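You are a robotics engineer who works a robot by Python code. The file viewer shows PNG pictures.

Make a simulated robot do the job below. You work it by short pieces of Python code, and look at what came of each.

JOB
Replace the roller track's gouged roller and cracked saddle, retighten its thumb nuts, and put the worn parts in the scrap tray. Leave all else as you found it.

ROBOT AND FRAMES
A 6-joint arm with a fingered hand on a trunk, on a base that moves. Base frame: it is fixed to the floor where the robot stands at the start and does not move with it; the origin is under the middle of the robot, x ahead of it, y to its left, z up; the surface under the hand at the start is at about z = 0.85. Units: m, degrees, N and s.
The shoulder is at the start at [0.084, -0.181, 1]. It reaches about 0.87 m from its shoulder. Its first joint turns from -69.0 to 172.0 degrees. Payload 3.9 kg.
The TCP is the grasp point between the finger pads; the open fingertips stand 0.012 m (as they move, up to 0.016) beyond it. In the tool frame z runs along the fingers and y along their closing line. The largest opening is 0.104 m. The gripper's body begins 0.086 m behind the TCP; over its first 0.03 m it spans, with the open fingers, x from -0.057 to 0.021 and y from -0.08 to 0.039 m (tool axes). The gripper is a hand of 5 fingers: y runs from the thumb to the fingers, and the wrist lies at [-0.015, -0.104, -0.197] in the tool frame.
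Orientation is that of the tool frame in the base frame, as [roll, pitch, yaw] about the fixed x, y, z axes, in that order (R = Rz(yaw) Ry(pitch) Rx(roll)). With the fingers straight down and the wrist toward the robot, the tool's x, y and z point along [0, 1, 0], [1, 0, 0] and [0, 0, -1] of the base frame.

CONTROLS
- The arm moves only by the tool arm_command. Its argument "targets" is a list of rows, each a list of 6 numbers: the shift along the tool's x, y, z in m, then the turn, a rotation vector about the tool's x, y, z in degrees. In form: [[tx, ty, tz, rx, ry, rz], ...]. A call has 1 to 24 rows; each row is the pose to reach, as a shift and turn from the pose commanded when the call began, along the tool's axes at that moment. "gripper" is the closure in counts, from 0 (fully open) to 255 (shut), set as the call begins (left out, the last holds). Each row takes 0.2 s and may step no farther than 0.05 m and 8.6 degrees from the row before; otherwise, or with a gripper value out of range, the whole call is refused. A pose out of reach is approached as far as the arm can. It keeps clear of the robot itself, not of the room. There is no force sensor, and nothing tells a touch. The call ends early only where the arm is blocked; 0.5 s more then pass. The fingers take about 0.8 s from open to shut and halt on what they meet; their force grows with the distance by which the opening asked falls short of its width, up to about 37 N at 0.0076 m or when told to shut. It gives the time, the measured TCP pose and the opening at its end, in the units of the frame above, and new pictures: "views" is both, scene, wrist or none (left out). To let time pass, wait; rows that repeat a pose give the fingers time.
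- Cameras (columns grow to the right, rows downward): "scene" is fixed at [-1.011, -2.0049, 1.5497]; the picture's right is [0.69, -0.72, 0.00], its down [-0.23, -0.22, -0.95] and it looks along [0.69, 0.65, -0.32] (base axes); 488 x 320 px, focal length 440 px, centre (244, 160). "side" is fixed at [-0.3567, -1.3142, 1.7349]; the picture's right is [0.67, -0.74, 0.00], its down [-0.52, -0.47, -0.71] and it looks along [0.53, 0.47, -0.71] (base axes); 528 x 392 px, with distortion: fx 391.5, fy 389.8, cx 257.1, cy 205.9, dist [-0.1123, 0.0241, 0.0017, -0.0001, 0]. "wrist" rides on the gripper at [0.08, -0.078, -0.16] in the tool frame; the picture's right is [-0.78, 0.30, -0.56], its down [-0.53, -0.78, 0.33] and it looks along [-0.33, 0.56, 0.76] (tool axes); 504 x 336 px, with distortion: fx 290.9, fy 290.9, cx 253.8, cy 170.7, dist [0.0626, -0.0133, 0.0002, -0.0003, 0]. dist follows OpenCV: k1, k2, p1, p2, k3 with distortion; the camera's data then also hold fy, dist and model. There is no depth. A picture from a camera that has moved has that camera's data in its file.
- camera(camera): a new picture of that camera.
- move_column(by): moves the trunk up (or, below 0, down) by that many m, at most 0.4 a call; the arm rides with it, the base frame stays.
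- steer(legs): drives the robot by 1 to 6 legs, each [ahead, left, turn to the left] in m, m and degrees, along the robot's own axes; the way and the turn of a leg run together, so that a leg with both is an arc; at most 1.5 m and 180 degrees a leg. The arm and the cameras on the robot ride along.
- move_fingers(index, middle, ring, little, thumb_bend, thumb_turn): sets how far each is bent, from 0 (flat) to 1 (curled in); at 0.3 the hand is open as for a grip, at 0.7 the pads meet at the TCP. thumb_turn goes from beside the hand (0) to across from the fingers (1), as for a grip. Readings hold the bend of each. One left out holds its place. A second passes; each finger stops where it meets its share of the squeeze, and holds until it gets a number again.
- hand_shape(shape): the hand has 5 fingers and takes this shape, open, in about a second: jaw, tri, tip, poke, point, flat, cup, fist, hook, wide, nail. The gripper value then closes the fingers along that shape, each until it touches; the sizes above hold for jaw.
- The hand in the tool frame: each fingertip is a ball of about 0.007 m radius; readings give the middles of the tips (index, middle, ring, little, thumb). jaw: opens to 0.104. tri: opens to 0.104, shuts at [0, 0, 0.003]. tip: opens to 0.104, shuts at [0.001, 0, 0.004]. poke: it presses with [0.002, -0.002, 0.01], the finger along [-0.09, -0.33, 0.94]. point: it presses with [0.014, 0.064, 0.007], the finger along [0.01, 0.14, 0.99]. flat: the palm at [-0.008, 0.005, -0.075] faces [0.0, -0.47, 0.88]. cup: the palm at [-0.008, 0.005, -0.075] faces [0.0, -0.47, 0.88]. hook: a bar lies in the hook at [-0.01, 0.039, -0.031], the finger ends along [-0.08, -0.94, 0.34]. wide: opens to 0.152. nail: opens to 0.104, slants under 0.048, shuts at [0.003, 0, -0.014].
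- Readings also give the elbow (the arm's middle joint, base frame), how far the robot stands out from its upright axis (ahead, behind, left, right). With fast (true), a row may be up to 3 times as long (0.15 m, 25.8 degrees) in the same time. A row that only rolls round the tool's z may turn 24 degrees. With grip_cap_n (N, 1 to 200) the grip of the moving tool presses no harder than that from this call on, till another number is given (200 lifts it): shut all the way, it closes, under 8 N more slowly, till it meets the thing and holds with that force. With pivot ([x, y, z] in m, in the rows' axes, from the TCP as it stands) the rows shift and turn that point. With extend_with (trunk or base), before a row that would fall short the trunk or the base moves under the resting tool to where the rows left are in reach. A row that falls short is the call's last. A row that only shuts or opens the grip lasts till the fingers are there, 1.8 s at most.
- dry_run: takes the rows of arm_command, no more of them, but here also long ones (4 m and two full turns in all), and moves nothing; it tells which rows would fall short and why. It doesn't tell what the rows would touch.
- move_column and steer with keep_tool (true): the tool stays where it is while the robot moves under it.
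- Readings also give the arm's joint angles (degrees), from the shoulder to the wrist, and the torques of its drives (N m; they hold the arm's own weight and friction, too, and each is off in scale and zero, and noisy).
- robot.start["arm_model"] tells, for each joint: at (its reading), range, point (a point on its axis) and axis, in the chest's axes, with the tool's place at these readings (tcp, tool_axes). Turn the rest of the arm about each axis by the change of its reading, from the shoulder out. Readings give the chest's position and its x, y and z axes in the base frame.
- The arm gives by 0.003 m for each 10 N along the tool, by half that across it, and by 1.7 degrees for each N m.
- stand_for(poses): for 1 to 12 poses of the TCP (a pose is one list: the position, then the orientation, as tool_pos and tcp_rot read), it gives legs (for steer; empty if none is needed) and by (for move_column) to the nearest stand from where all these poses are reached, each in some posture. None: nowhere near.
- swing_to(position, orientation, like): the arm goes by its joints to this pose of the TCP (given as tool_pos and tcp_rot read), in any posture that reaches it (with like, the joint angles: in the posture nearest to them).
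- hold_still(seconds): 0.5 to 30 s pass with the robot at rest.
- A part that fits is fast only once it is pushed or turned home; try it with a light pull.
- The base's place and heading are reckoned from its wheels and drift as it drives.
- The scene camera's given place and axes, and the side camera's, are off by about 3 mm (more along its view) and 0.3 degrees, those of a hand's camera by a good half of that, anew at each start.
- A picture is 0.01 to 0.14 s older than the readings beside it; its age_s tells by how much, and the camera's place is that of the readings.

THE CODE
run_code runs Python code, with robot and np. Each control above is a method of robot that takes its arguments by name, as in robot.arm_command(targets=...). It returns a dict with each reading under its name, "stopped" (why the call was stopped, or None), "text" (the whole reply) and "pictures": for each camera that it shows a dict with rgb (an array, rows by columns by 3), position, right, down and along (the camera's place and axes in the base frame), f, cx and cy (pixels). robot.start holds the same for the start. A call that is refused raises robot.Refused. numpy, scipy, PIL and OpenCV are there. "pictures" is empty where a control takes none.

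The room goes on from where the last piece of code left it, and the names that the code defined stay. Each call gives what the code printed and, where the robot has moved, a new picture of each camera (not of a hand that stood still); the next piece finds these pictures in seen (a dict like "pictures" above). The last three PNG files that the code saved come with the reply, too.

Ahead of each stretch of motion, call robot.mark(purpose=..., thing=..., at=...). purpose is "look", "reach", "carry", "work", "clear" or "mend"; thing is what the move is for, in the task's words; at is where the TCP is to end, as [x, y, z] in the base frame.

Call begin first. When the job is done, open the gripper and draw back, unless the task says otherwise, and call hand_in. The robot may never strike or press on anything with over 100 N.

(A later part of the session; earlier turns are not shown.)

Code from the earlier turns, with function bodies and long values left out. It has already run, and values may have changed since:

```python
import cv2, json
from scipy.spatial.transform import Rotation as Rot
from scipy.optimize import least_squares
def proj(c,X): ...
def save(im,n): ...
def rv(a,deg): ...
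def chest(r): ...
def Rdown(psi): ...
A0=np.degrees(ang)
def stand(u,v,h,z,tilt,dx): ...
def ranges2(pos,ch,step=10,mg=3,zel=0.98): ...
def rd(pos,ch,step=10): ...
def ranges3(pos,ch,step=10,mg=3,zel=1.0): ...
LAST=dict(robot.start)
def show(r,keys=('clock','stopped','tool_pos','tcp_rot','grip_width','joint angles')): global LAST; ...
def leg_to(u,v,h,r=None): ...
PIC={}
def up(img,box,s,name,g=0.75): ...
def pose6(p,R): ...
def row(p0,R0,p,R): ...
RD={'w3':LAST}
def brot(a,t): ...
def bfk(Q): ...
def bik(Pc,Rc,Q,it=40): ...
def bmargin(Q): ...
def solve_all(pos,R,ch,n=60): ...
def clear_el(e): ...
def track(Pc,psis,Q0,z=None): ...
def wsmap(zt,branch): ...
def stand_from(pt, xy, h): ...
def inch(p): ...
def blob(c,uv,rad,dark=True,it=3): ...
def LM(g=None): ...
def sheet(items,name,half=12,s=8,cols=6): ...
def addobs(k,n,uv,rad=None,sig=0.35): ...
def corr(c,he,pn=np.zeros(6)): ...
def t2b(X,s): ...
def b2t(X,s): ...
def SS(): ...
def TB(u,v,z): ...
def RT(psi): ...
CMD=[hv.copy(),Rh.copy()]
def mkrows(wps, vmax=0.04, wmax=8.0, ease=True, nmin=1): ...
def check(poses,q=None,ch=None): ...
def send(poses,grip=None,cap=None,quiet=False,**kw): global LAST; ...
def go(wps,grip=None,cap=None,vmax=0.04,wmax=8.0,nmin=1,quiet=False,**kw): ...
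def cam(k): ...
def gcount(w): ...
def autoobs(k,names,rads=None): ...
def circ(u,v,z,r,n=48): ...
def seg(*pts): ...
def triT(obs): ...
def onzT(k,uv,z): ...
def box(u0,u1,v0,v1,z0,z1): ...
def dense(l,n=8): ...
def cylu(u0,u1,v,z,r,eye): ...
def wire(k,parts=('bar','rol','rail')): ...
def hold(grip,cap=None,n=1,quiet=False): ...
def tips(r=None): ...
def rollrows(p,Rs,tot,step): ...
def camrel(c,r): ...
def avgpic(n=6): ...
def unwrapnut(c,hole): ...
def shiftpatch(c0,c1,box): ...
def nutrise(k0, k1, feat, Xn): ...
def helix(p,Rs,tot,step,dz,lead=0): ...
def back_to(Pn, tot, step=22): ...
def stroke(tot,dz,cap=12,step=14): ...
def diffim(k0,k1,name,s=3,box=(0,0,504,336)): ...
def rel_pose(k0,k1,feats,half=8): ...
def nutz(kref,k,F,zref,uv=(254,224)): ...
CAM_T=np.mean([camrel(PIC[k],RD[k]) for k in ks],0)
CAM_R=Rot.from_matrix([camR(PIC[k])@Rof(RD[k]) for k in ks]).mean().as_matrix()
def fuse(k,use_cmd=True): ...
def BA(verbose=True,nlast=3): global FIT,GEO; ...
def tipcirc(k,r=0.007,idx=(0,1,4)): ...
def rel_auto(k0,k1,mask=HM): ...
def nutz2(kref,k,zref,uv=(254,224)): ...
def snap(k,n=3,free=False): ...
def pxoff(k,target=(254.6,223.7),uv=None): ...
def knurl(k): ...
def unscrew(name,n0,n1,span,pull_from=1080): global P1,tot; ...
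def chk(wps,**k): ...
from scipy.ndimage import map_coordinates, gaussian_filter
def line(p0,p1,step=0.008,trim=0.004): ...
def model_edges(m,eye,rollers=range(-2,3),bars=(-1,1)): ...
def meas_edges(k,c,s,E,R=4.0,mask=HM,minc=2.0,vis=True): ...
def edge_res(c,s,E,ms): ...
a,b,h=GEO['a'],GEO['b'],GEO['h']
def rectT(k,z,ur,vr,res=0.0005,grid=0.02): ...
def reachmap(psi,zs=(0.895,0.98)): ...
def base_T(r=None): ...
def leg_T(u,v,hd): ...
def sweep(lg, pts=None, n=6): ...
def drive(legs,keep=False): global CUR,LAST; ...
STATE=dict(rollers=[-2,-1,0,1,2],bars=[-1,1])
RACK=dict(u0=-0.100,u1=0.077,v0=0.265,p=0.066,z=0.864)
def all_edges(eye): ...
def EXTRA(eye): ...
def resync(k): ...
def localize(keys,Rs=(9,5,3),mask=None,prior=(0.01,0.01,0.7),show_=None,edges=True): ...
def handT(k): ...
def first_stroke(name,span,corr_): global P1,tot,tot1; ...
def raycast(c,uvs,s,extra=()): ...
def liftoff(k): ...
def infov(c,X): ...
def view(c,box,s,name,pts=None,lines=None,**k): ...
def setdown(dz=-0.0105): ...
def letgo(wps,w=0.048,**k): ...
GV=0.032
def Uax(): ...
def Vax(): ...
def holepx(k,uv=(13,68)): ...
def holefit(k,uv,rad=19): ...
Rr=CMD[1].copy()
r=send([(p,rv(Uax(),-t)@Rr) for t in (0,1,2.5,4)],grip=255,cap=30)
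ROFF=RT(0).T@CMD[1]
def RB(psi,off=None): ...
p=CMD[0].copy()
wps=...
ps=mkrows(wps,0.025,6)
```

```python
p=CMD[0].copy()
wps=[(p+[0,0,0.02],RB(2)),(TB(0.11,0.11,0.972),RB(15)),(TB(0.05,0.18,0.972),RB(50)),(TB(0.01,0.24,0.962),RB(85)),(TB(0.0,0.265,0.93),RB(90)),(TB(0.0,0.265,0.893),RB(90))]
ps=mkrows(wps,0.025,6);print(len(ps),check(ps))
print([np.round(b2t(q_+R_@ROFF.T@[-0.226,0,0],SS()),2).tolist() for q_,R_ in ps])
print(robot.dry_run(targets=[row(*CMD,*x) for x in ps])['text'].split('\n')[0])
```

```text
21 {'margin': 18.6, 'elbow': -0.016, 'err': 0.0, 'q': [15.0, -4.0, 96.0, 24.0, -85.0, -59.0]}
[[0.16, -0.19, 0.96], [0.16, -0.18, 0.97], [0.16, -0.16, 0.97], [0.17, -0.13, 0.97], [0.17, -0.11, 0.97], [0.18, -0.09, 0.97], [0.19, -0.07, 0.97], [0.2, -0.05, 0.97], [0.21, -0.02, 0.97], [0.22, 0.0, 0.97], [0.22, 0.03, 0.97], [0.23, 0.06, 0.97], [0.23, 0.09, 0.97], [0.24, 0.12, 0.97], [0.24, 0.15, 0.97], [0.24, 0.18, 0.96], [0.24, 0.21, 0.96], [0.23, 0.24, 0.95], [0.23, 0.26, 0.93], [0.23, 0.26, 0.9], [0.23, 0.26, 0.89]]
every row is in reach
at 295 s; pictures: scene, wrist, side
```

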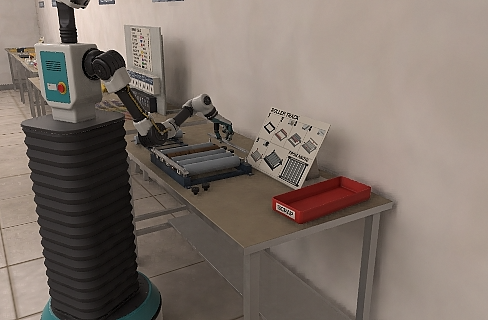

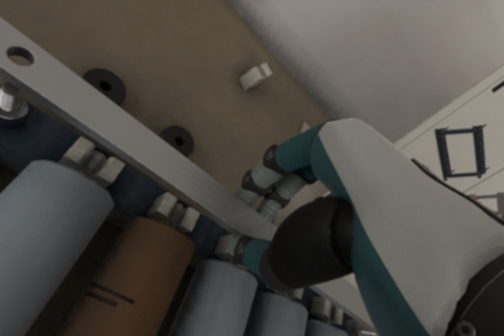

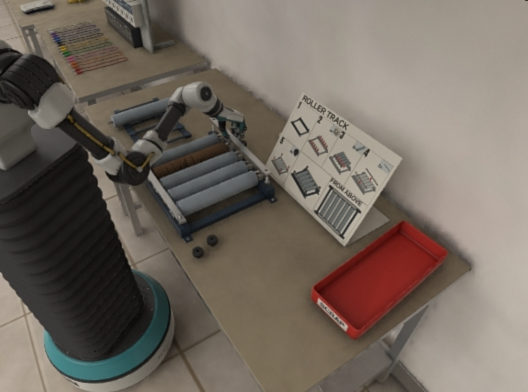

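```python
send(ps);STATE['bars']=[-1];snap('fb_r1',free=True);print(tips()*1e3,holefit('fb_r1',(19,55)))
def rackwire(n=4):
    L=[]
    for i in range(n):
        for u in (RACK['u0'],RACK['u1']):
            v=RACK['v0']+i*RACK['p'];z=RACK['z'];L.append(t2b(dense([(u-.012,v-.012,z),(u+.012,v-.012,z),(u+.012,v+.012,z),(u-.012,v+.012,z),(u-.012,v-.012,z)]),SS()))
    return L
view(cam('fb_r1'),(0,0,504,336),3,'a.png',lines=rackwire(),ticks=20)
```

```text
t 299.4 stop None dp mm [-0.8 -0.6 -3.2] dr [-0.1  0.1 -0. ] w 0.0133 at [-0.0006  0.2642  0.8898]
[[  8.5  15.2   2.8]
 [-14.2  12.8   2.3]
 [  0.  -14.8   2.7]] (array([340.4906, 132.6821]), 17068)
at 299 s; pictures: scene, wrist, side, a.png
```

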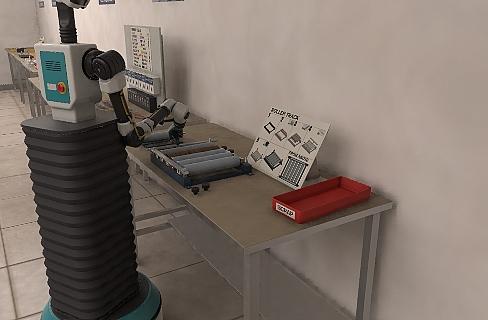

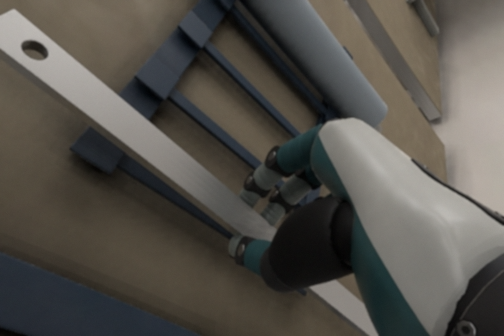

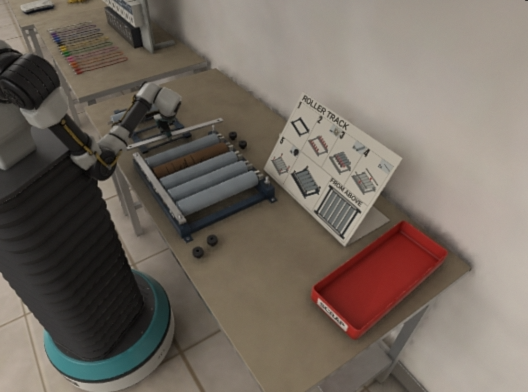

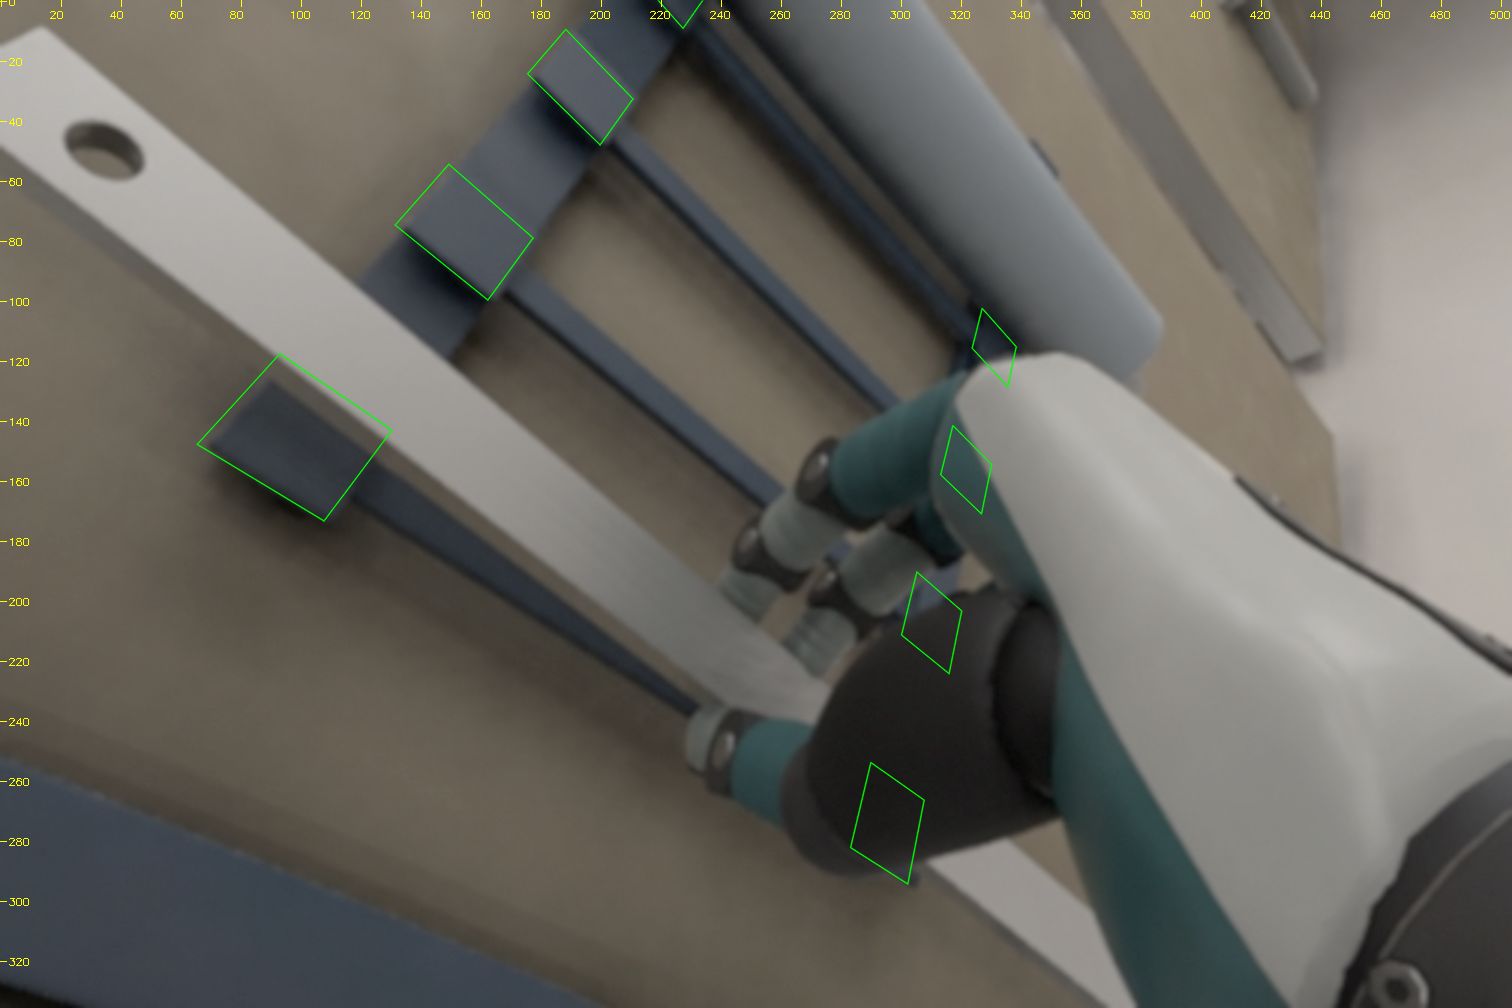

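```python
BAR=dict(L=0.194,w=0.010,th=0.006,hb=0.178,hr=0.005)
FM=np.full((336,504),255,np.uint8)
cv2.fillPoly(FM,[np.array([(232,196),(240,165),(270,135),(322,113),(362,112),(420,150),(504,204),(504,336),(376,336),(350,276),(288,297),(255,280),(222,258),(222,230),(250,232),(262,236),(266,230),(250,216)])],0)
def toolcam(k):
    # the wrist camera expressed in the tool frame
    c=dict(PIC[k]);c['position']=CAM_T.copy();c['right'],c['down'],c['along']=CAM_R;return corr(c,FIT['he'])
def meas_curves(k,c,curves,R=4.,mask=FM,minc=2.0):
    g=gaussian_filter(np.log(PIC[k]['rgb'].astype(float)+25),(0.6,0.6,0))*100;out=[]
    for j,X in enumerate(curves):
        vis=infov(c,X);p=proj(c,X);t=np.gradient(p,axis=0);t/=np.linalg.norm(t,axis=1)[:,None]+1e-9;nn=np.c_[-t[:,1],t[:,0]]
        ok=vis&(p[:,0]>3)&(p[:,0]<500)&(p[:,1]>3)&(p[:,1]<332);pi=np.clip(np.round(np.nan_to_num(p)),0,[503,335]).astype(int);ok&=mask[pi[:,1],pi[:,0]]>0
        o=np.arange(-R,R+0.01,0.25)
        for i in np.where(ok)[0]:
            pts=p[i]+o[:,None,None]*nn[i]+np.arange(-1,2)[None,:,None]*t[i]
            pr=np.stack([map_coordinates(g[...,ch],[pts[...,1],pts[...,0]],order=1,mode='nearest').mean(1) for ch in range(3)],1)
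            gr=np.linalg.norm(pr[4:]-pr[:-4],axis=1)/1.73;ii=gr.argmax()
            if 1<ii<len(gr)-2 and gr[ii]>minc:
                w=np.clip(gr-0.7*gr[ii],0,None)*(np.abs(np.arange(len(gr))-ii)<=5);out.append((j,i,p[i]+(w*o[2:-2]).sum()/w.sum()*nn[i],nn[i]))
    return out
def curve_res(c,curves,ms):
    if not ms: return np.zeros(0)
    return ((proj(c,np.array([curves[j][i] for j,i,_,_ in ms]))-np.array([m[2] for m in ms]))*np.array([m[3] for m in ms])).sum(1)
def bar_curves(x,B=None):
    # bar frame: x along it, z down from the top face; pose in the tool frame
    B=B or BAR;s=np.linspace(-B['L']+.003,B['L']-.003,90);o=np.ones_like(s);t=np.linspace(0,2*np.pi,25)[:-1];e=np.linspace(-0.007,0.007,6)
    C=[np.c_[s,B['w']*o,0*o],np.c_[s,-B['w']*o,0*o],np.c_[s,-B['w']*o,B['th']*o],np.c_[B['hb']+B['hr']*np.cos(t),B['hr']*np.sin(t),0*t],np.c_[B['L']+0*e,e,0*e]]
    R=Rot.from_euler('xyz',x[3:6],degrees=True).as_matrix();return [c@R.T+x[:3] for c in C]
def barpt(x,p): return Rot.from_euler('xyz',x[3:6],degrees=True).as_matrix()@np.array(p,float)+x[:3]
def fit_bar(k,x0,holeuv=None,Rs=(5,3,2),name=None,zg=(-0.001,0.0015),use=(0,1,2,3,4)):
    c=toolcam(k);x=np.array(x0,float);yg=np.mean([tips(RD[k])[:2,1].mean(),tips(RD[k])[2,1]])
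    def pri(x):
        R=Rot.from_euler('xyz',x[3:6],degrees=True).as_matrix();g=x[:3]-R[:,0]*x[0]/R[0,0]
        return np.r_[(g[2]-zg[0])/zg[1],(g[1]-yg)/0.0015,x[3]/4,(x[0]-x0[0])/0.01]
    sc=[0.001]*3+[0.3]*3
    if holeuv is not None:
        x=least_squares(lambda x:np.r_[proj(c,barpt(x,[BAR['hb'],0,0]))[0]-holeuv,pri(x)*3,(x[0]-x0[0])/0.0007,(x[4]-x0[4])/3,(x[5]-x0[5])/3],x,x_scale=sc).x
    for R_ in Rs:
        ms=[m for m in meas_curves(k,c,bar_curves(x),R_) if m[0] in use]
        def res(x):
            r=curve_res(c,bar_curves(x),ms)/max(R_/2.5,1);return np.r_[np.sign(r)*0.5*np.sqrt(np.log1p((r/0.5)**2))*1.2,pri(x)]
        f=least_squares(res,x,x_scale=sc);x=f.x
    sd=np.sqrt(np.diag(np.linalg.inv(f.jac.T@f.jac)))
    print('bar',np.round(x*[1e3,1e3,1e3,1,1,1],2),'sd',np.round(sd*[1e3,1e3,1e3,1,1,1],2),'n',len(ms),'med',np.round(np.median(np.abs(f.fun)),2))
    if name: view(c,(0,0,400,336),4,name,lines=bar_curves(x),ticks=20)
    return x
def in_track(k,P_): 
    p,R=handT(k);return p+np.array(P_)@R.T
xg=fit_bar('fb_grip',[-0.033,0,-0.001,0,0,0],use=(0,1,2));print(in_track('fb_grip',[barpt(xg,[s*0.178,0,0]) for s in (1,-1)]))
x3=fit_bar('fb_l3',[-0.033,0,0.003,0,7.5,0],(14.5,58.5),name='b.png');print(in_track('fb_l3',[barpt(x3,[s*0.178,0,0]) for s in (1,-1)]))
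x1=fit_bar('fb_r1',[-0.033,0,0.003,0,7.5,3],(35,49.5),name='a.png');print(in_track('fb_r1',[barpt(x1,[s*0.178,0,0]) for s in (1,-1)]))
```

```text
bar [-32.98   0.    -0.03   2.65   3.4   -1.46] sd [10.    0.77  1.77  1.1   1.06  0.47] n 96 med 0.23
[[ 0.1478  0.1768  0.9213]
 [ 0.1558 -0.1785  0.9008]]
bar [-33.13  -0.38   2.82   3.65   9.64  -1.1 ] sd [0.43 0.75 1.58 0.91 0.97 0.47] n 133 med 0.27
[[ 0.1479  0.1779  0.9382]
 [ 0.1537 -0.1778  0.9244]]
bar [-34.05  -4.23   1.02   2.56   7.93   3.65] sd [0.49 0.68 1.24 0.88 0.61 0.32] n 141 med 0.27
[[-0.144   0.2714  0.8965]
 [ 0.2112  0.2486  0.8915]]
at 299 s; pictures: b.png, a.png
```

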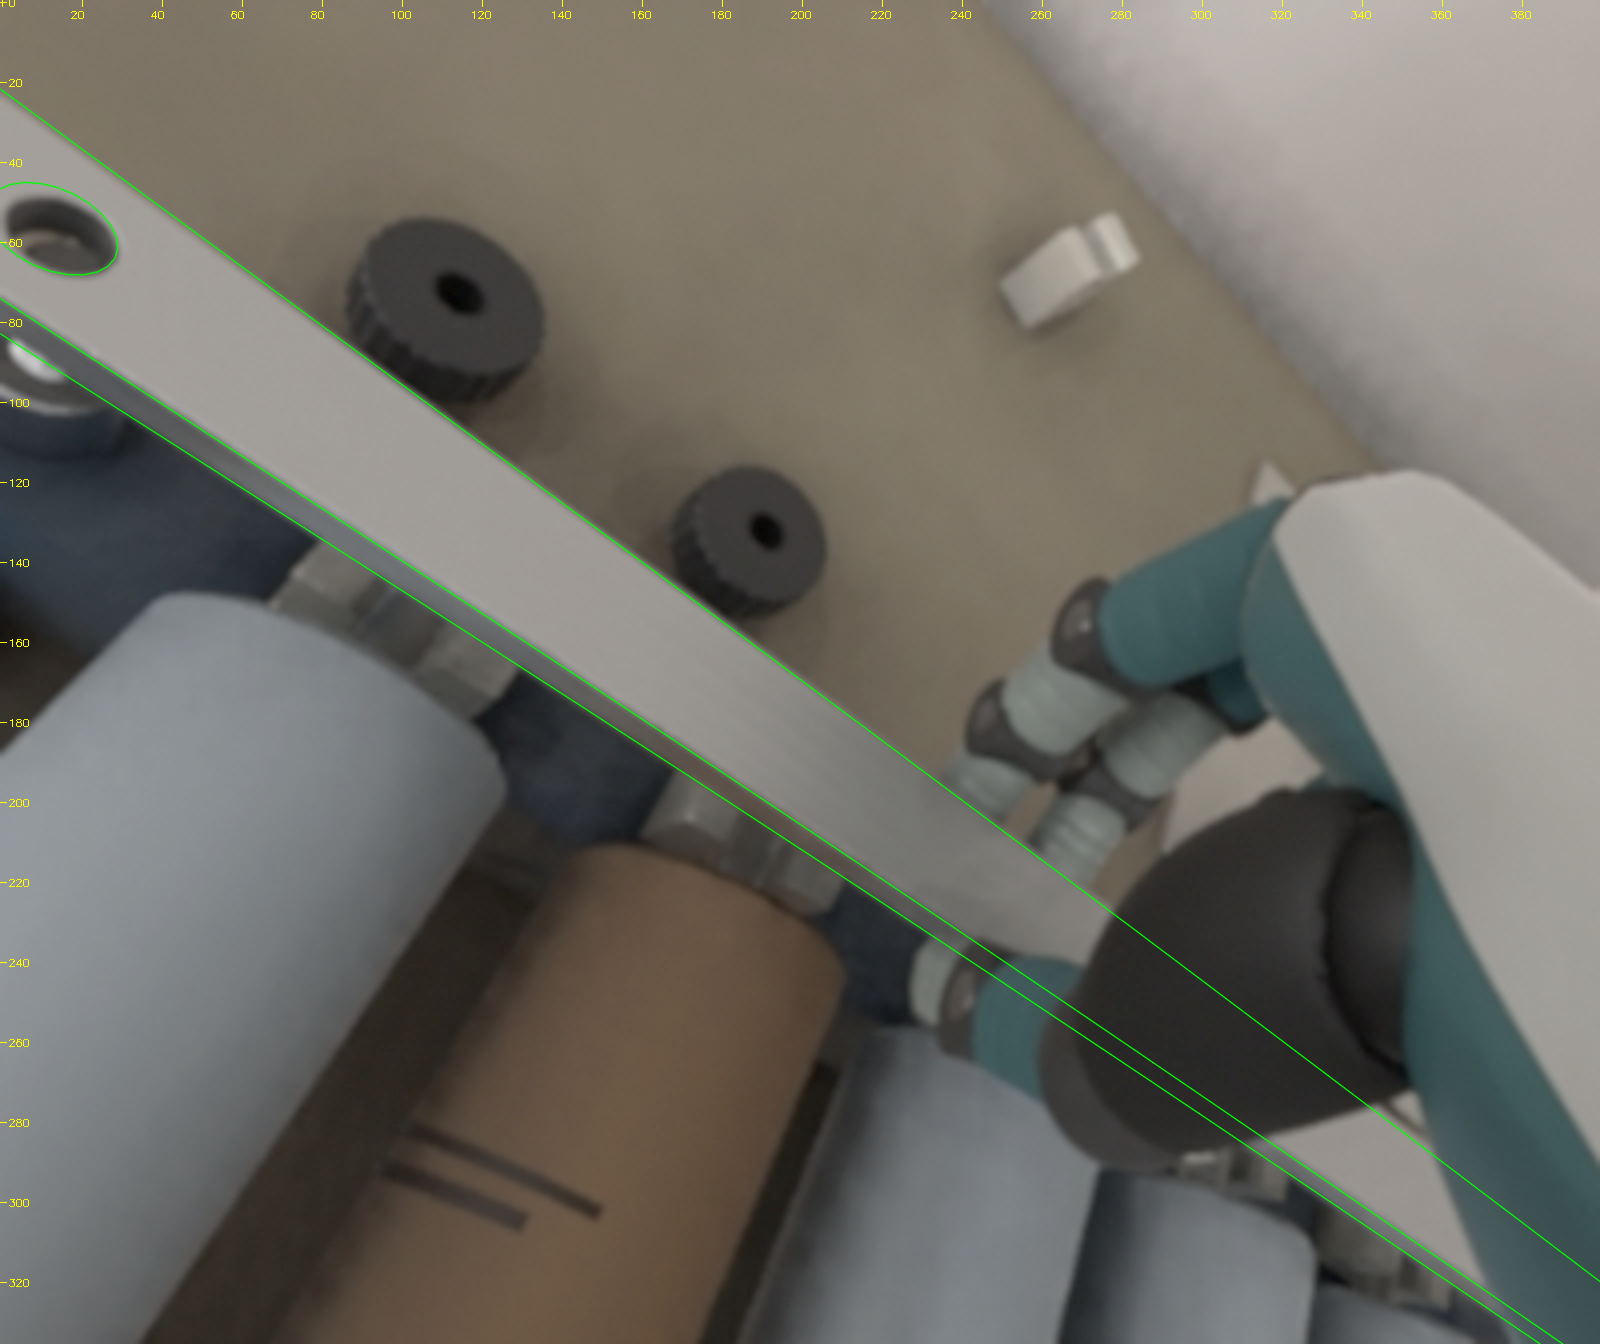

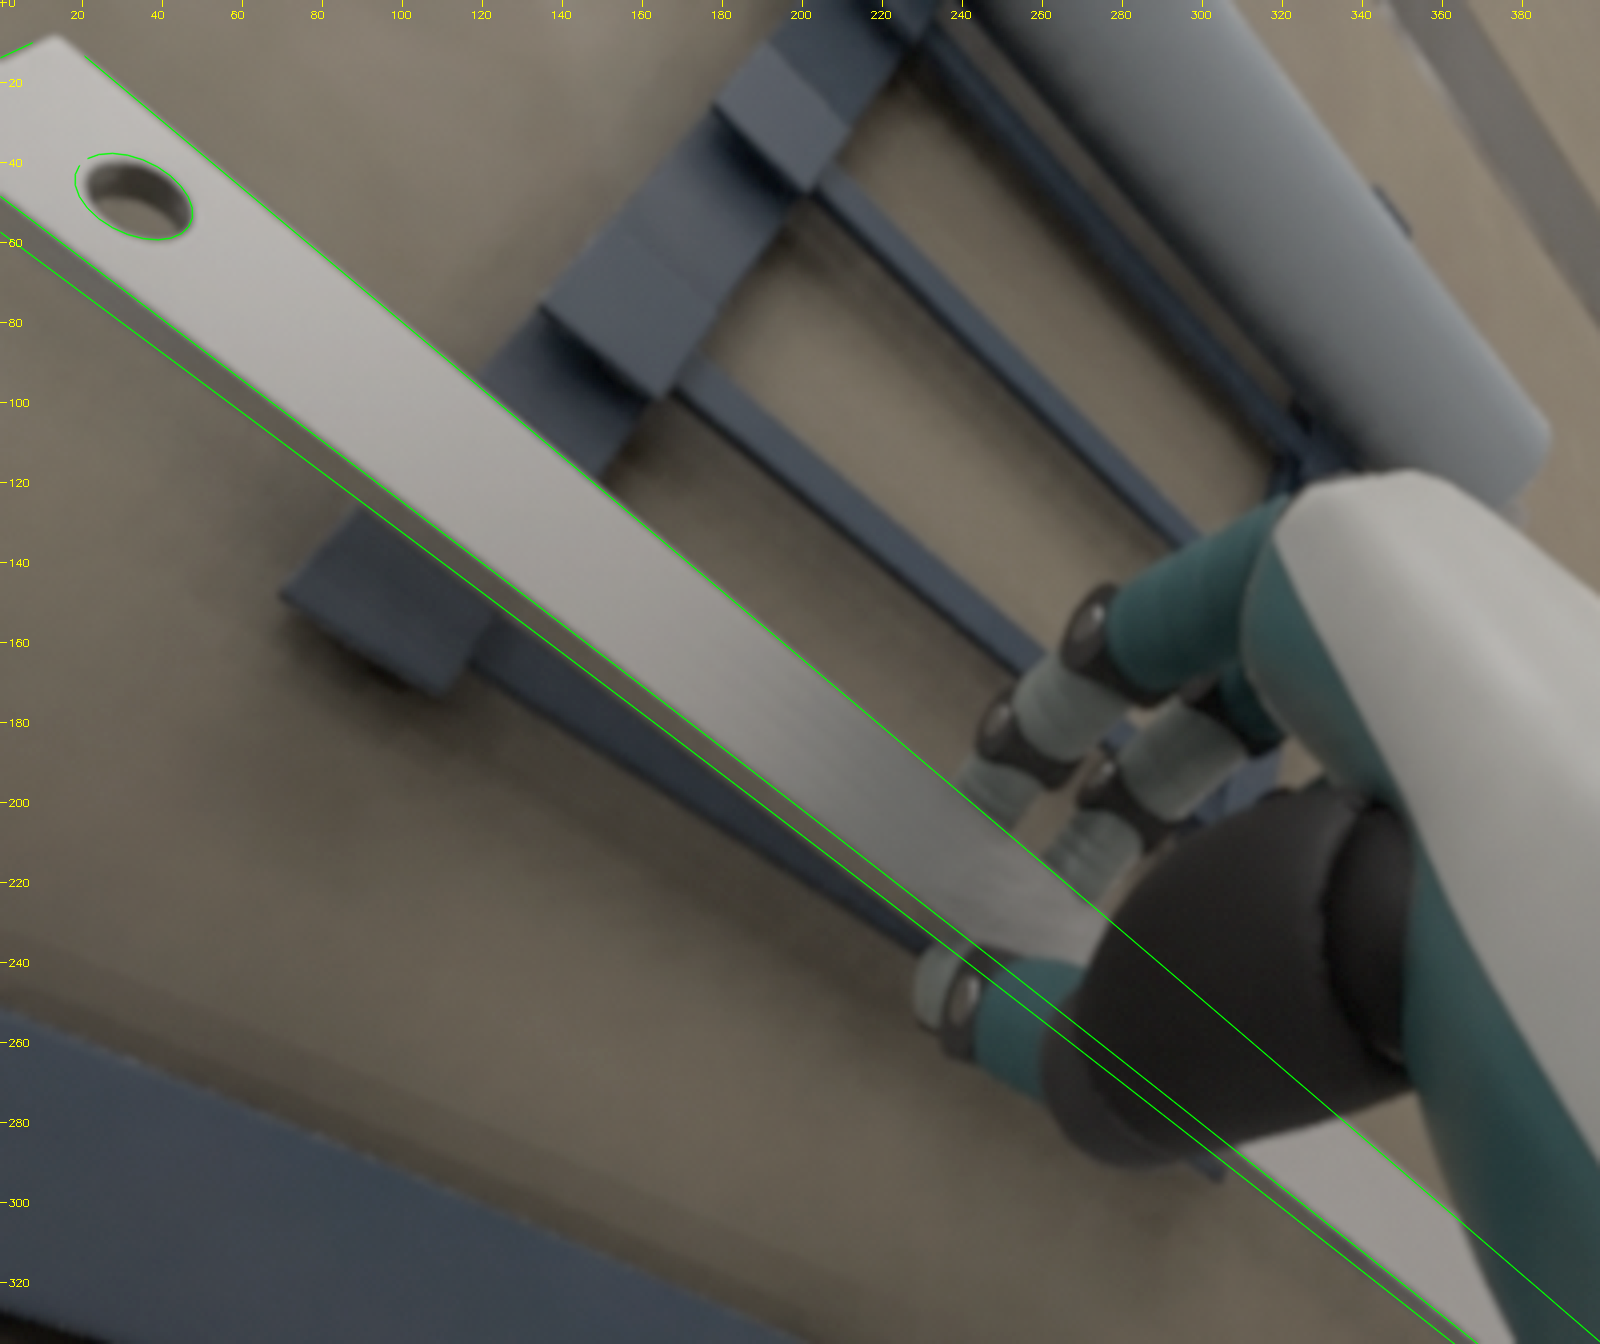

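```python
BAR['hr']=0.0044
ps=mkrows([(TB(0,0.2675,0.878),RB(94)),(TB(0,0.2675,0.8675),RB(94))],0.008,2)
send(ps);snap('fb_r2');x2=fit_bar('fb_r2',x1,name='a.png');print(in_track('fb_r2',[barpt(x2,[s*0.178,0,0]) for s in (1,-1)]),LAST['joint torques'],RD['fb_r1']['joint torques'])
```

```text
t 300.7 stop None dp mm [-0.3 -0.4  2.8] dr [-0.1 -0.2 -0.3] w 0.0133 at [-0.0002  0.267   0.8703]
bar [-35.1   -4.09   1.53   2.58   8.57   3.35] sd [0.37 0.68 1.24 0.79 0.48 0.26] n 155 med 0.25
[[-0.1426  0.2638  0.8767]
 [ 0.2133  0.266   0.8694]] [9.33, -1.24, -0.2, 4.53, -0.21, 0.17, -0.08] [12.63, -1.47, -0.02, 7.54, -0.2, 0.62, 0.01]
at 301 s; pictures: scene, wrist, side, a.png
```

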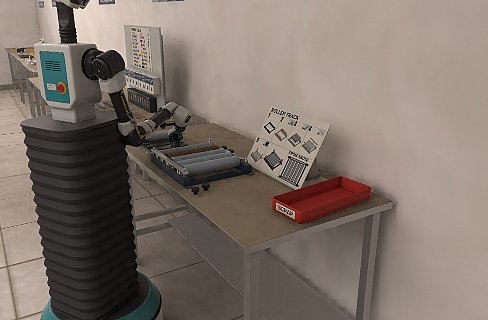

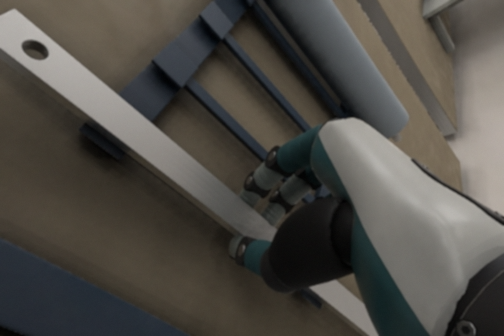

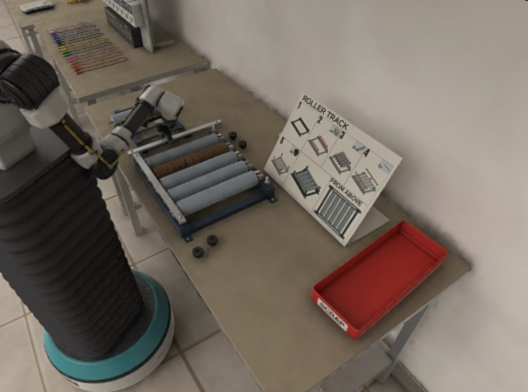

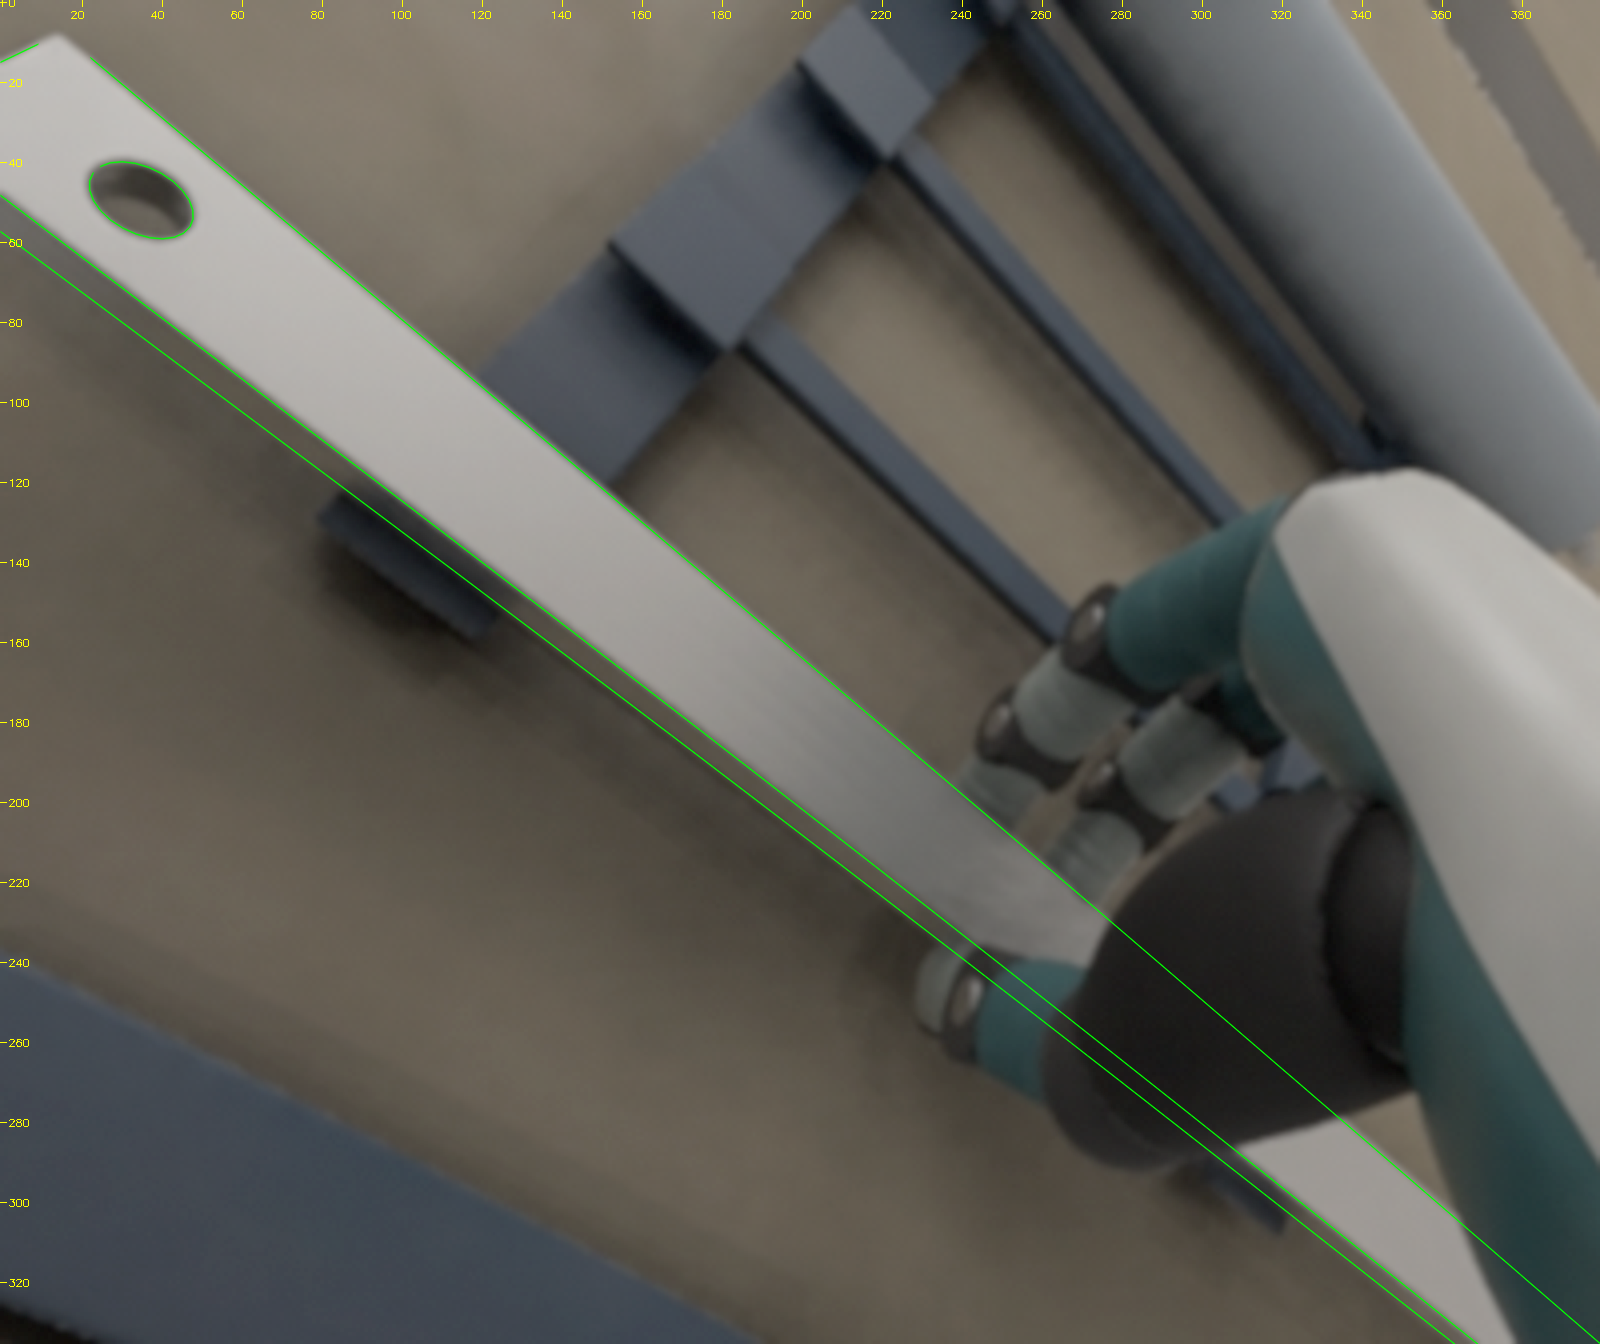

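```python
robot.mark(purpose='clear',thing='far keeper bar',at=list(TB(0.09,0.02,0.99)))
def chestT(x,y,z,psi):
    # a pose given against the chest, in the present reading frame
    ch=chest(LAST);p=ch[0]+ch[1]@np.array([x,y,0]);p[2]=z;return p,Rdown(psi+LAST['robot x, y, heading'][2])
p=CMD[0].copy();Rr=CMD[1].copy()
send([(p,Rr),(p+[0,0,0.012],Rr),(p+[0,0,0.04],Rr)],grip=gcount(0.042));snap('fb_r3',free=True)
go([(TB(0.01,0.24,0.965),RT(96)),chestT(0.48,-0.39,0.985,85)])
snap('w33',free=True)
lg=leg_T(-0.505,-0.515,95);print(lg);sweep(lg,[CMD[0],LAST['elbow']])
view(cam('fb_r3'),(0,0,504,336),3,'a.png',lines=rackwire(),ticks=20)
view(cam('w33'),(0,0,504,336),3,'b.png',ticks=20)
```

```text
t 302.7 stop None dp mm [ 0.2 -0.2 -1.7] dr [-0.2 -0.1 -0.2] w 0.0443 at [0.0003 0.2674 0.9058]
t 304.9 stop None dp mm [ 0.6 -0.2 -1. ] dr [ 0.1 -0.1  0. ] w 0.0443 at [0.1024 0.0187 0.984 ]
[-0.6110857157627007, -0.2944825947733366, 64.82195974446273]
[-0.486  0.127] [[0.102, 0.019, 0.985], [-0.149, -0.123, 1.14]]
[-0.549  0.007] [[0.048, 0.033, 0.985], [-0.164, -0.161, 1.14]]
[-0.583 -0.123] [[-0.007, 0.036, 0.985], [-0.17, -0.201, 1.14]]
[-0.587 -0.259] [[-0.061, 0.026, 0.985], [-0.167, -0.242, 1.14]]
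[-0.561 -0.392] [[-0.112, 0.004, 0.985], [-0.156, -0.281, 1.14]]
[-0.505 -0.515] [[-0.157, -0.029, 0.985], [-0.135, -0.316, 1.14]]
at 305 s; pictures: scene, wrist, side, a.png, b.png
```

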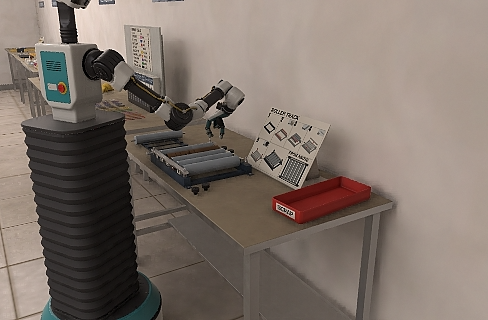

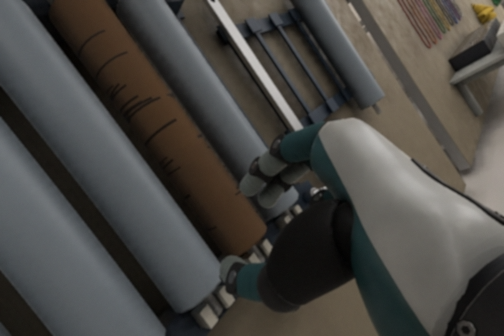

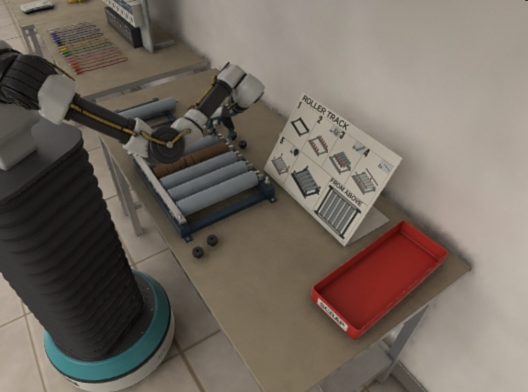

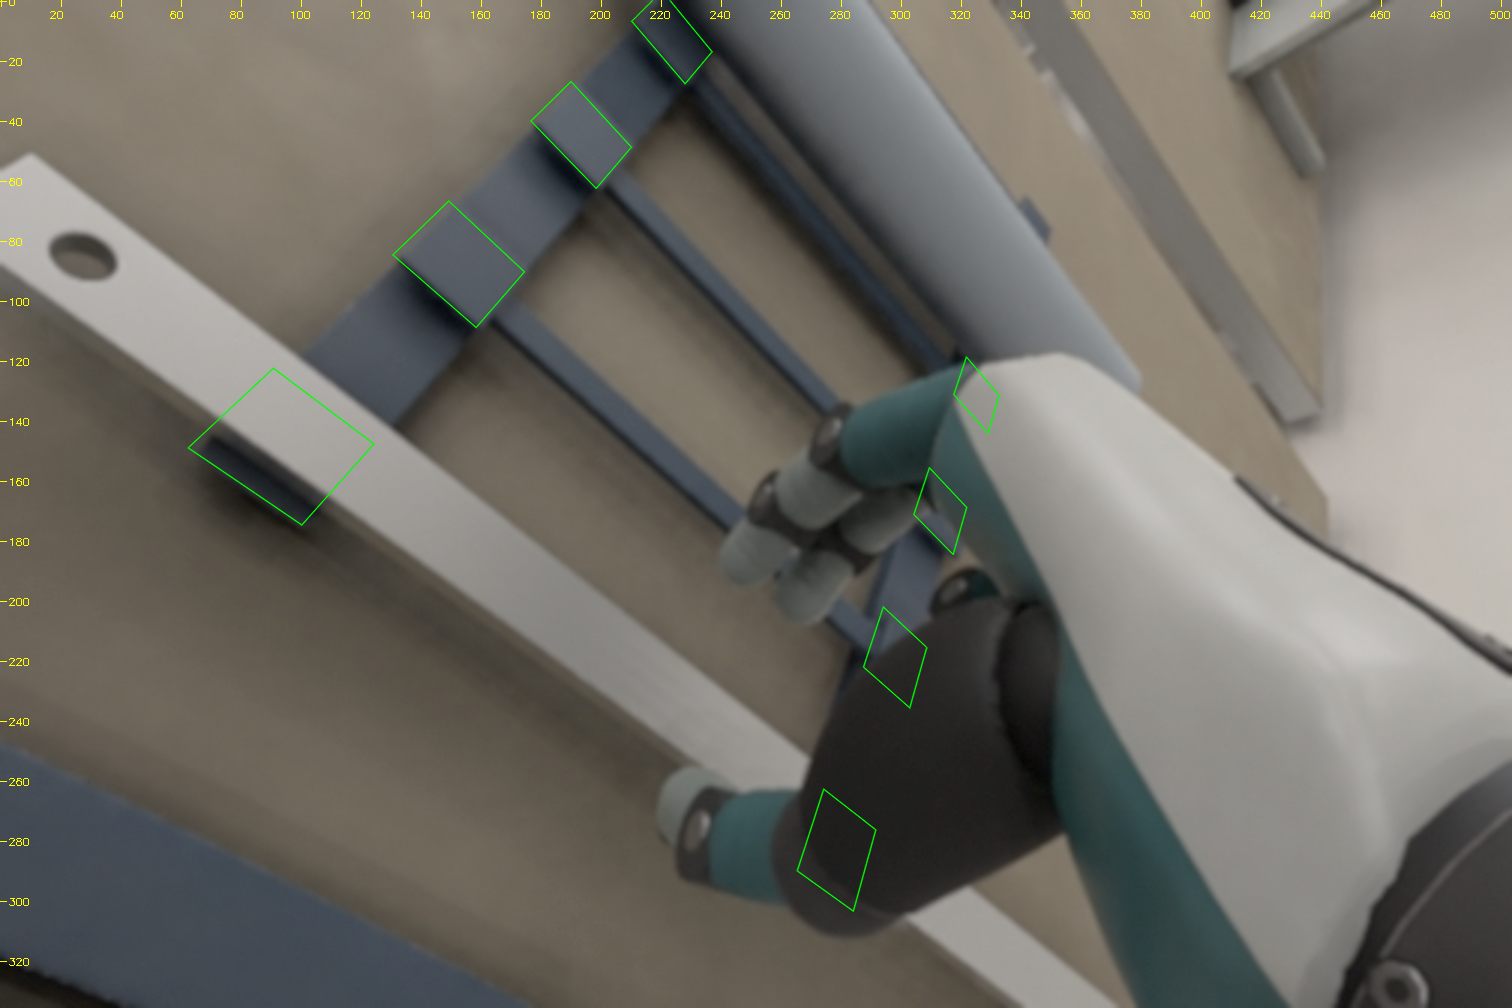

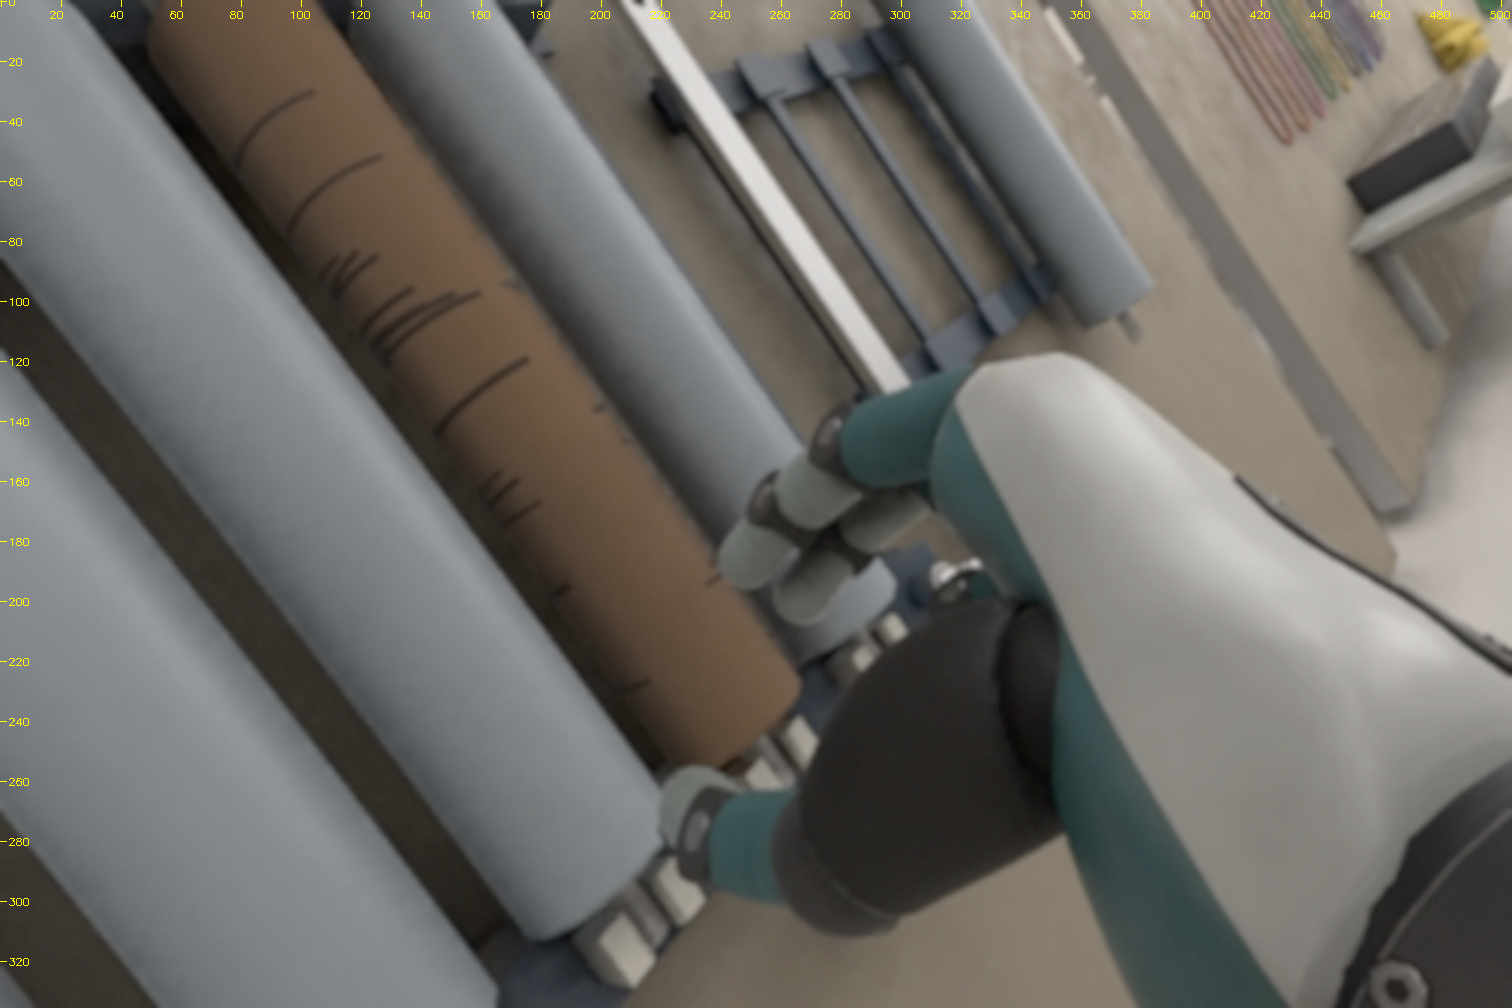

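```python
robot.mark(purpose='reach',thing='near keeper bar',at=list(TB(-a,-GV,0.912)))
drive([lg]);snap('w34');resync('w34')
view(cam('w34'),(0,0,504,336),3,'a.png',lines=[t2b(dense([e[1],e[2]],30),SS()) for e in all_edges(b2t(cam('w34')['position'],SS()))],pts=t2b(np.array(list(LM().values())),SS()),ticks=20)
```

```text
t 310.0 stop None base [-0.507 -0.507 93.978] tcp [-0.1478 -0.03    0.9855] dp [ 1.8 -2.9  0.5] dr [ 0.03  0.1  -0.2 ] w 0.0443
resync [ 2.6 -3.7  0.2] -0.22
at 310 s; pictures: scene, wrist, side, a.png
```

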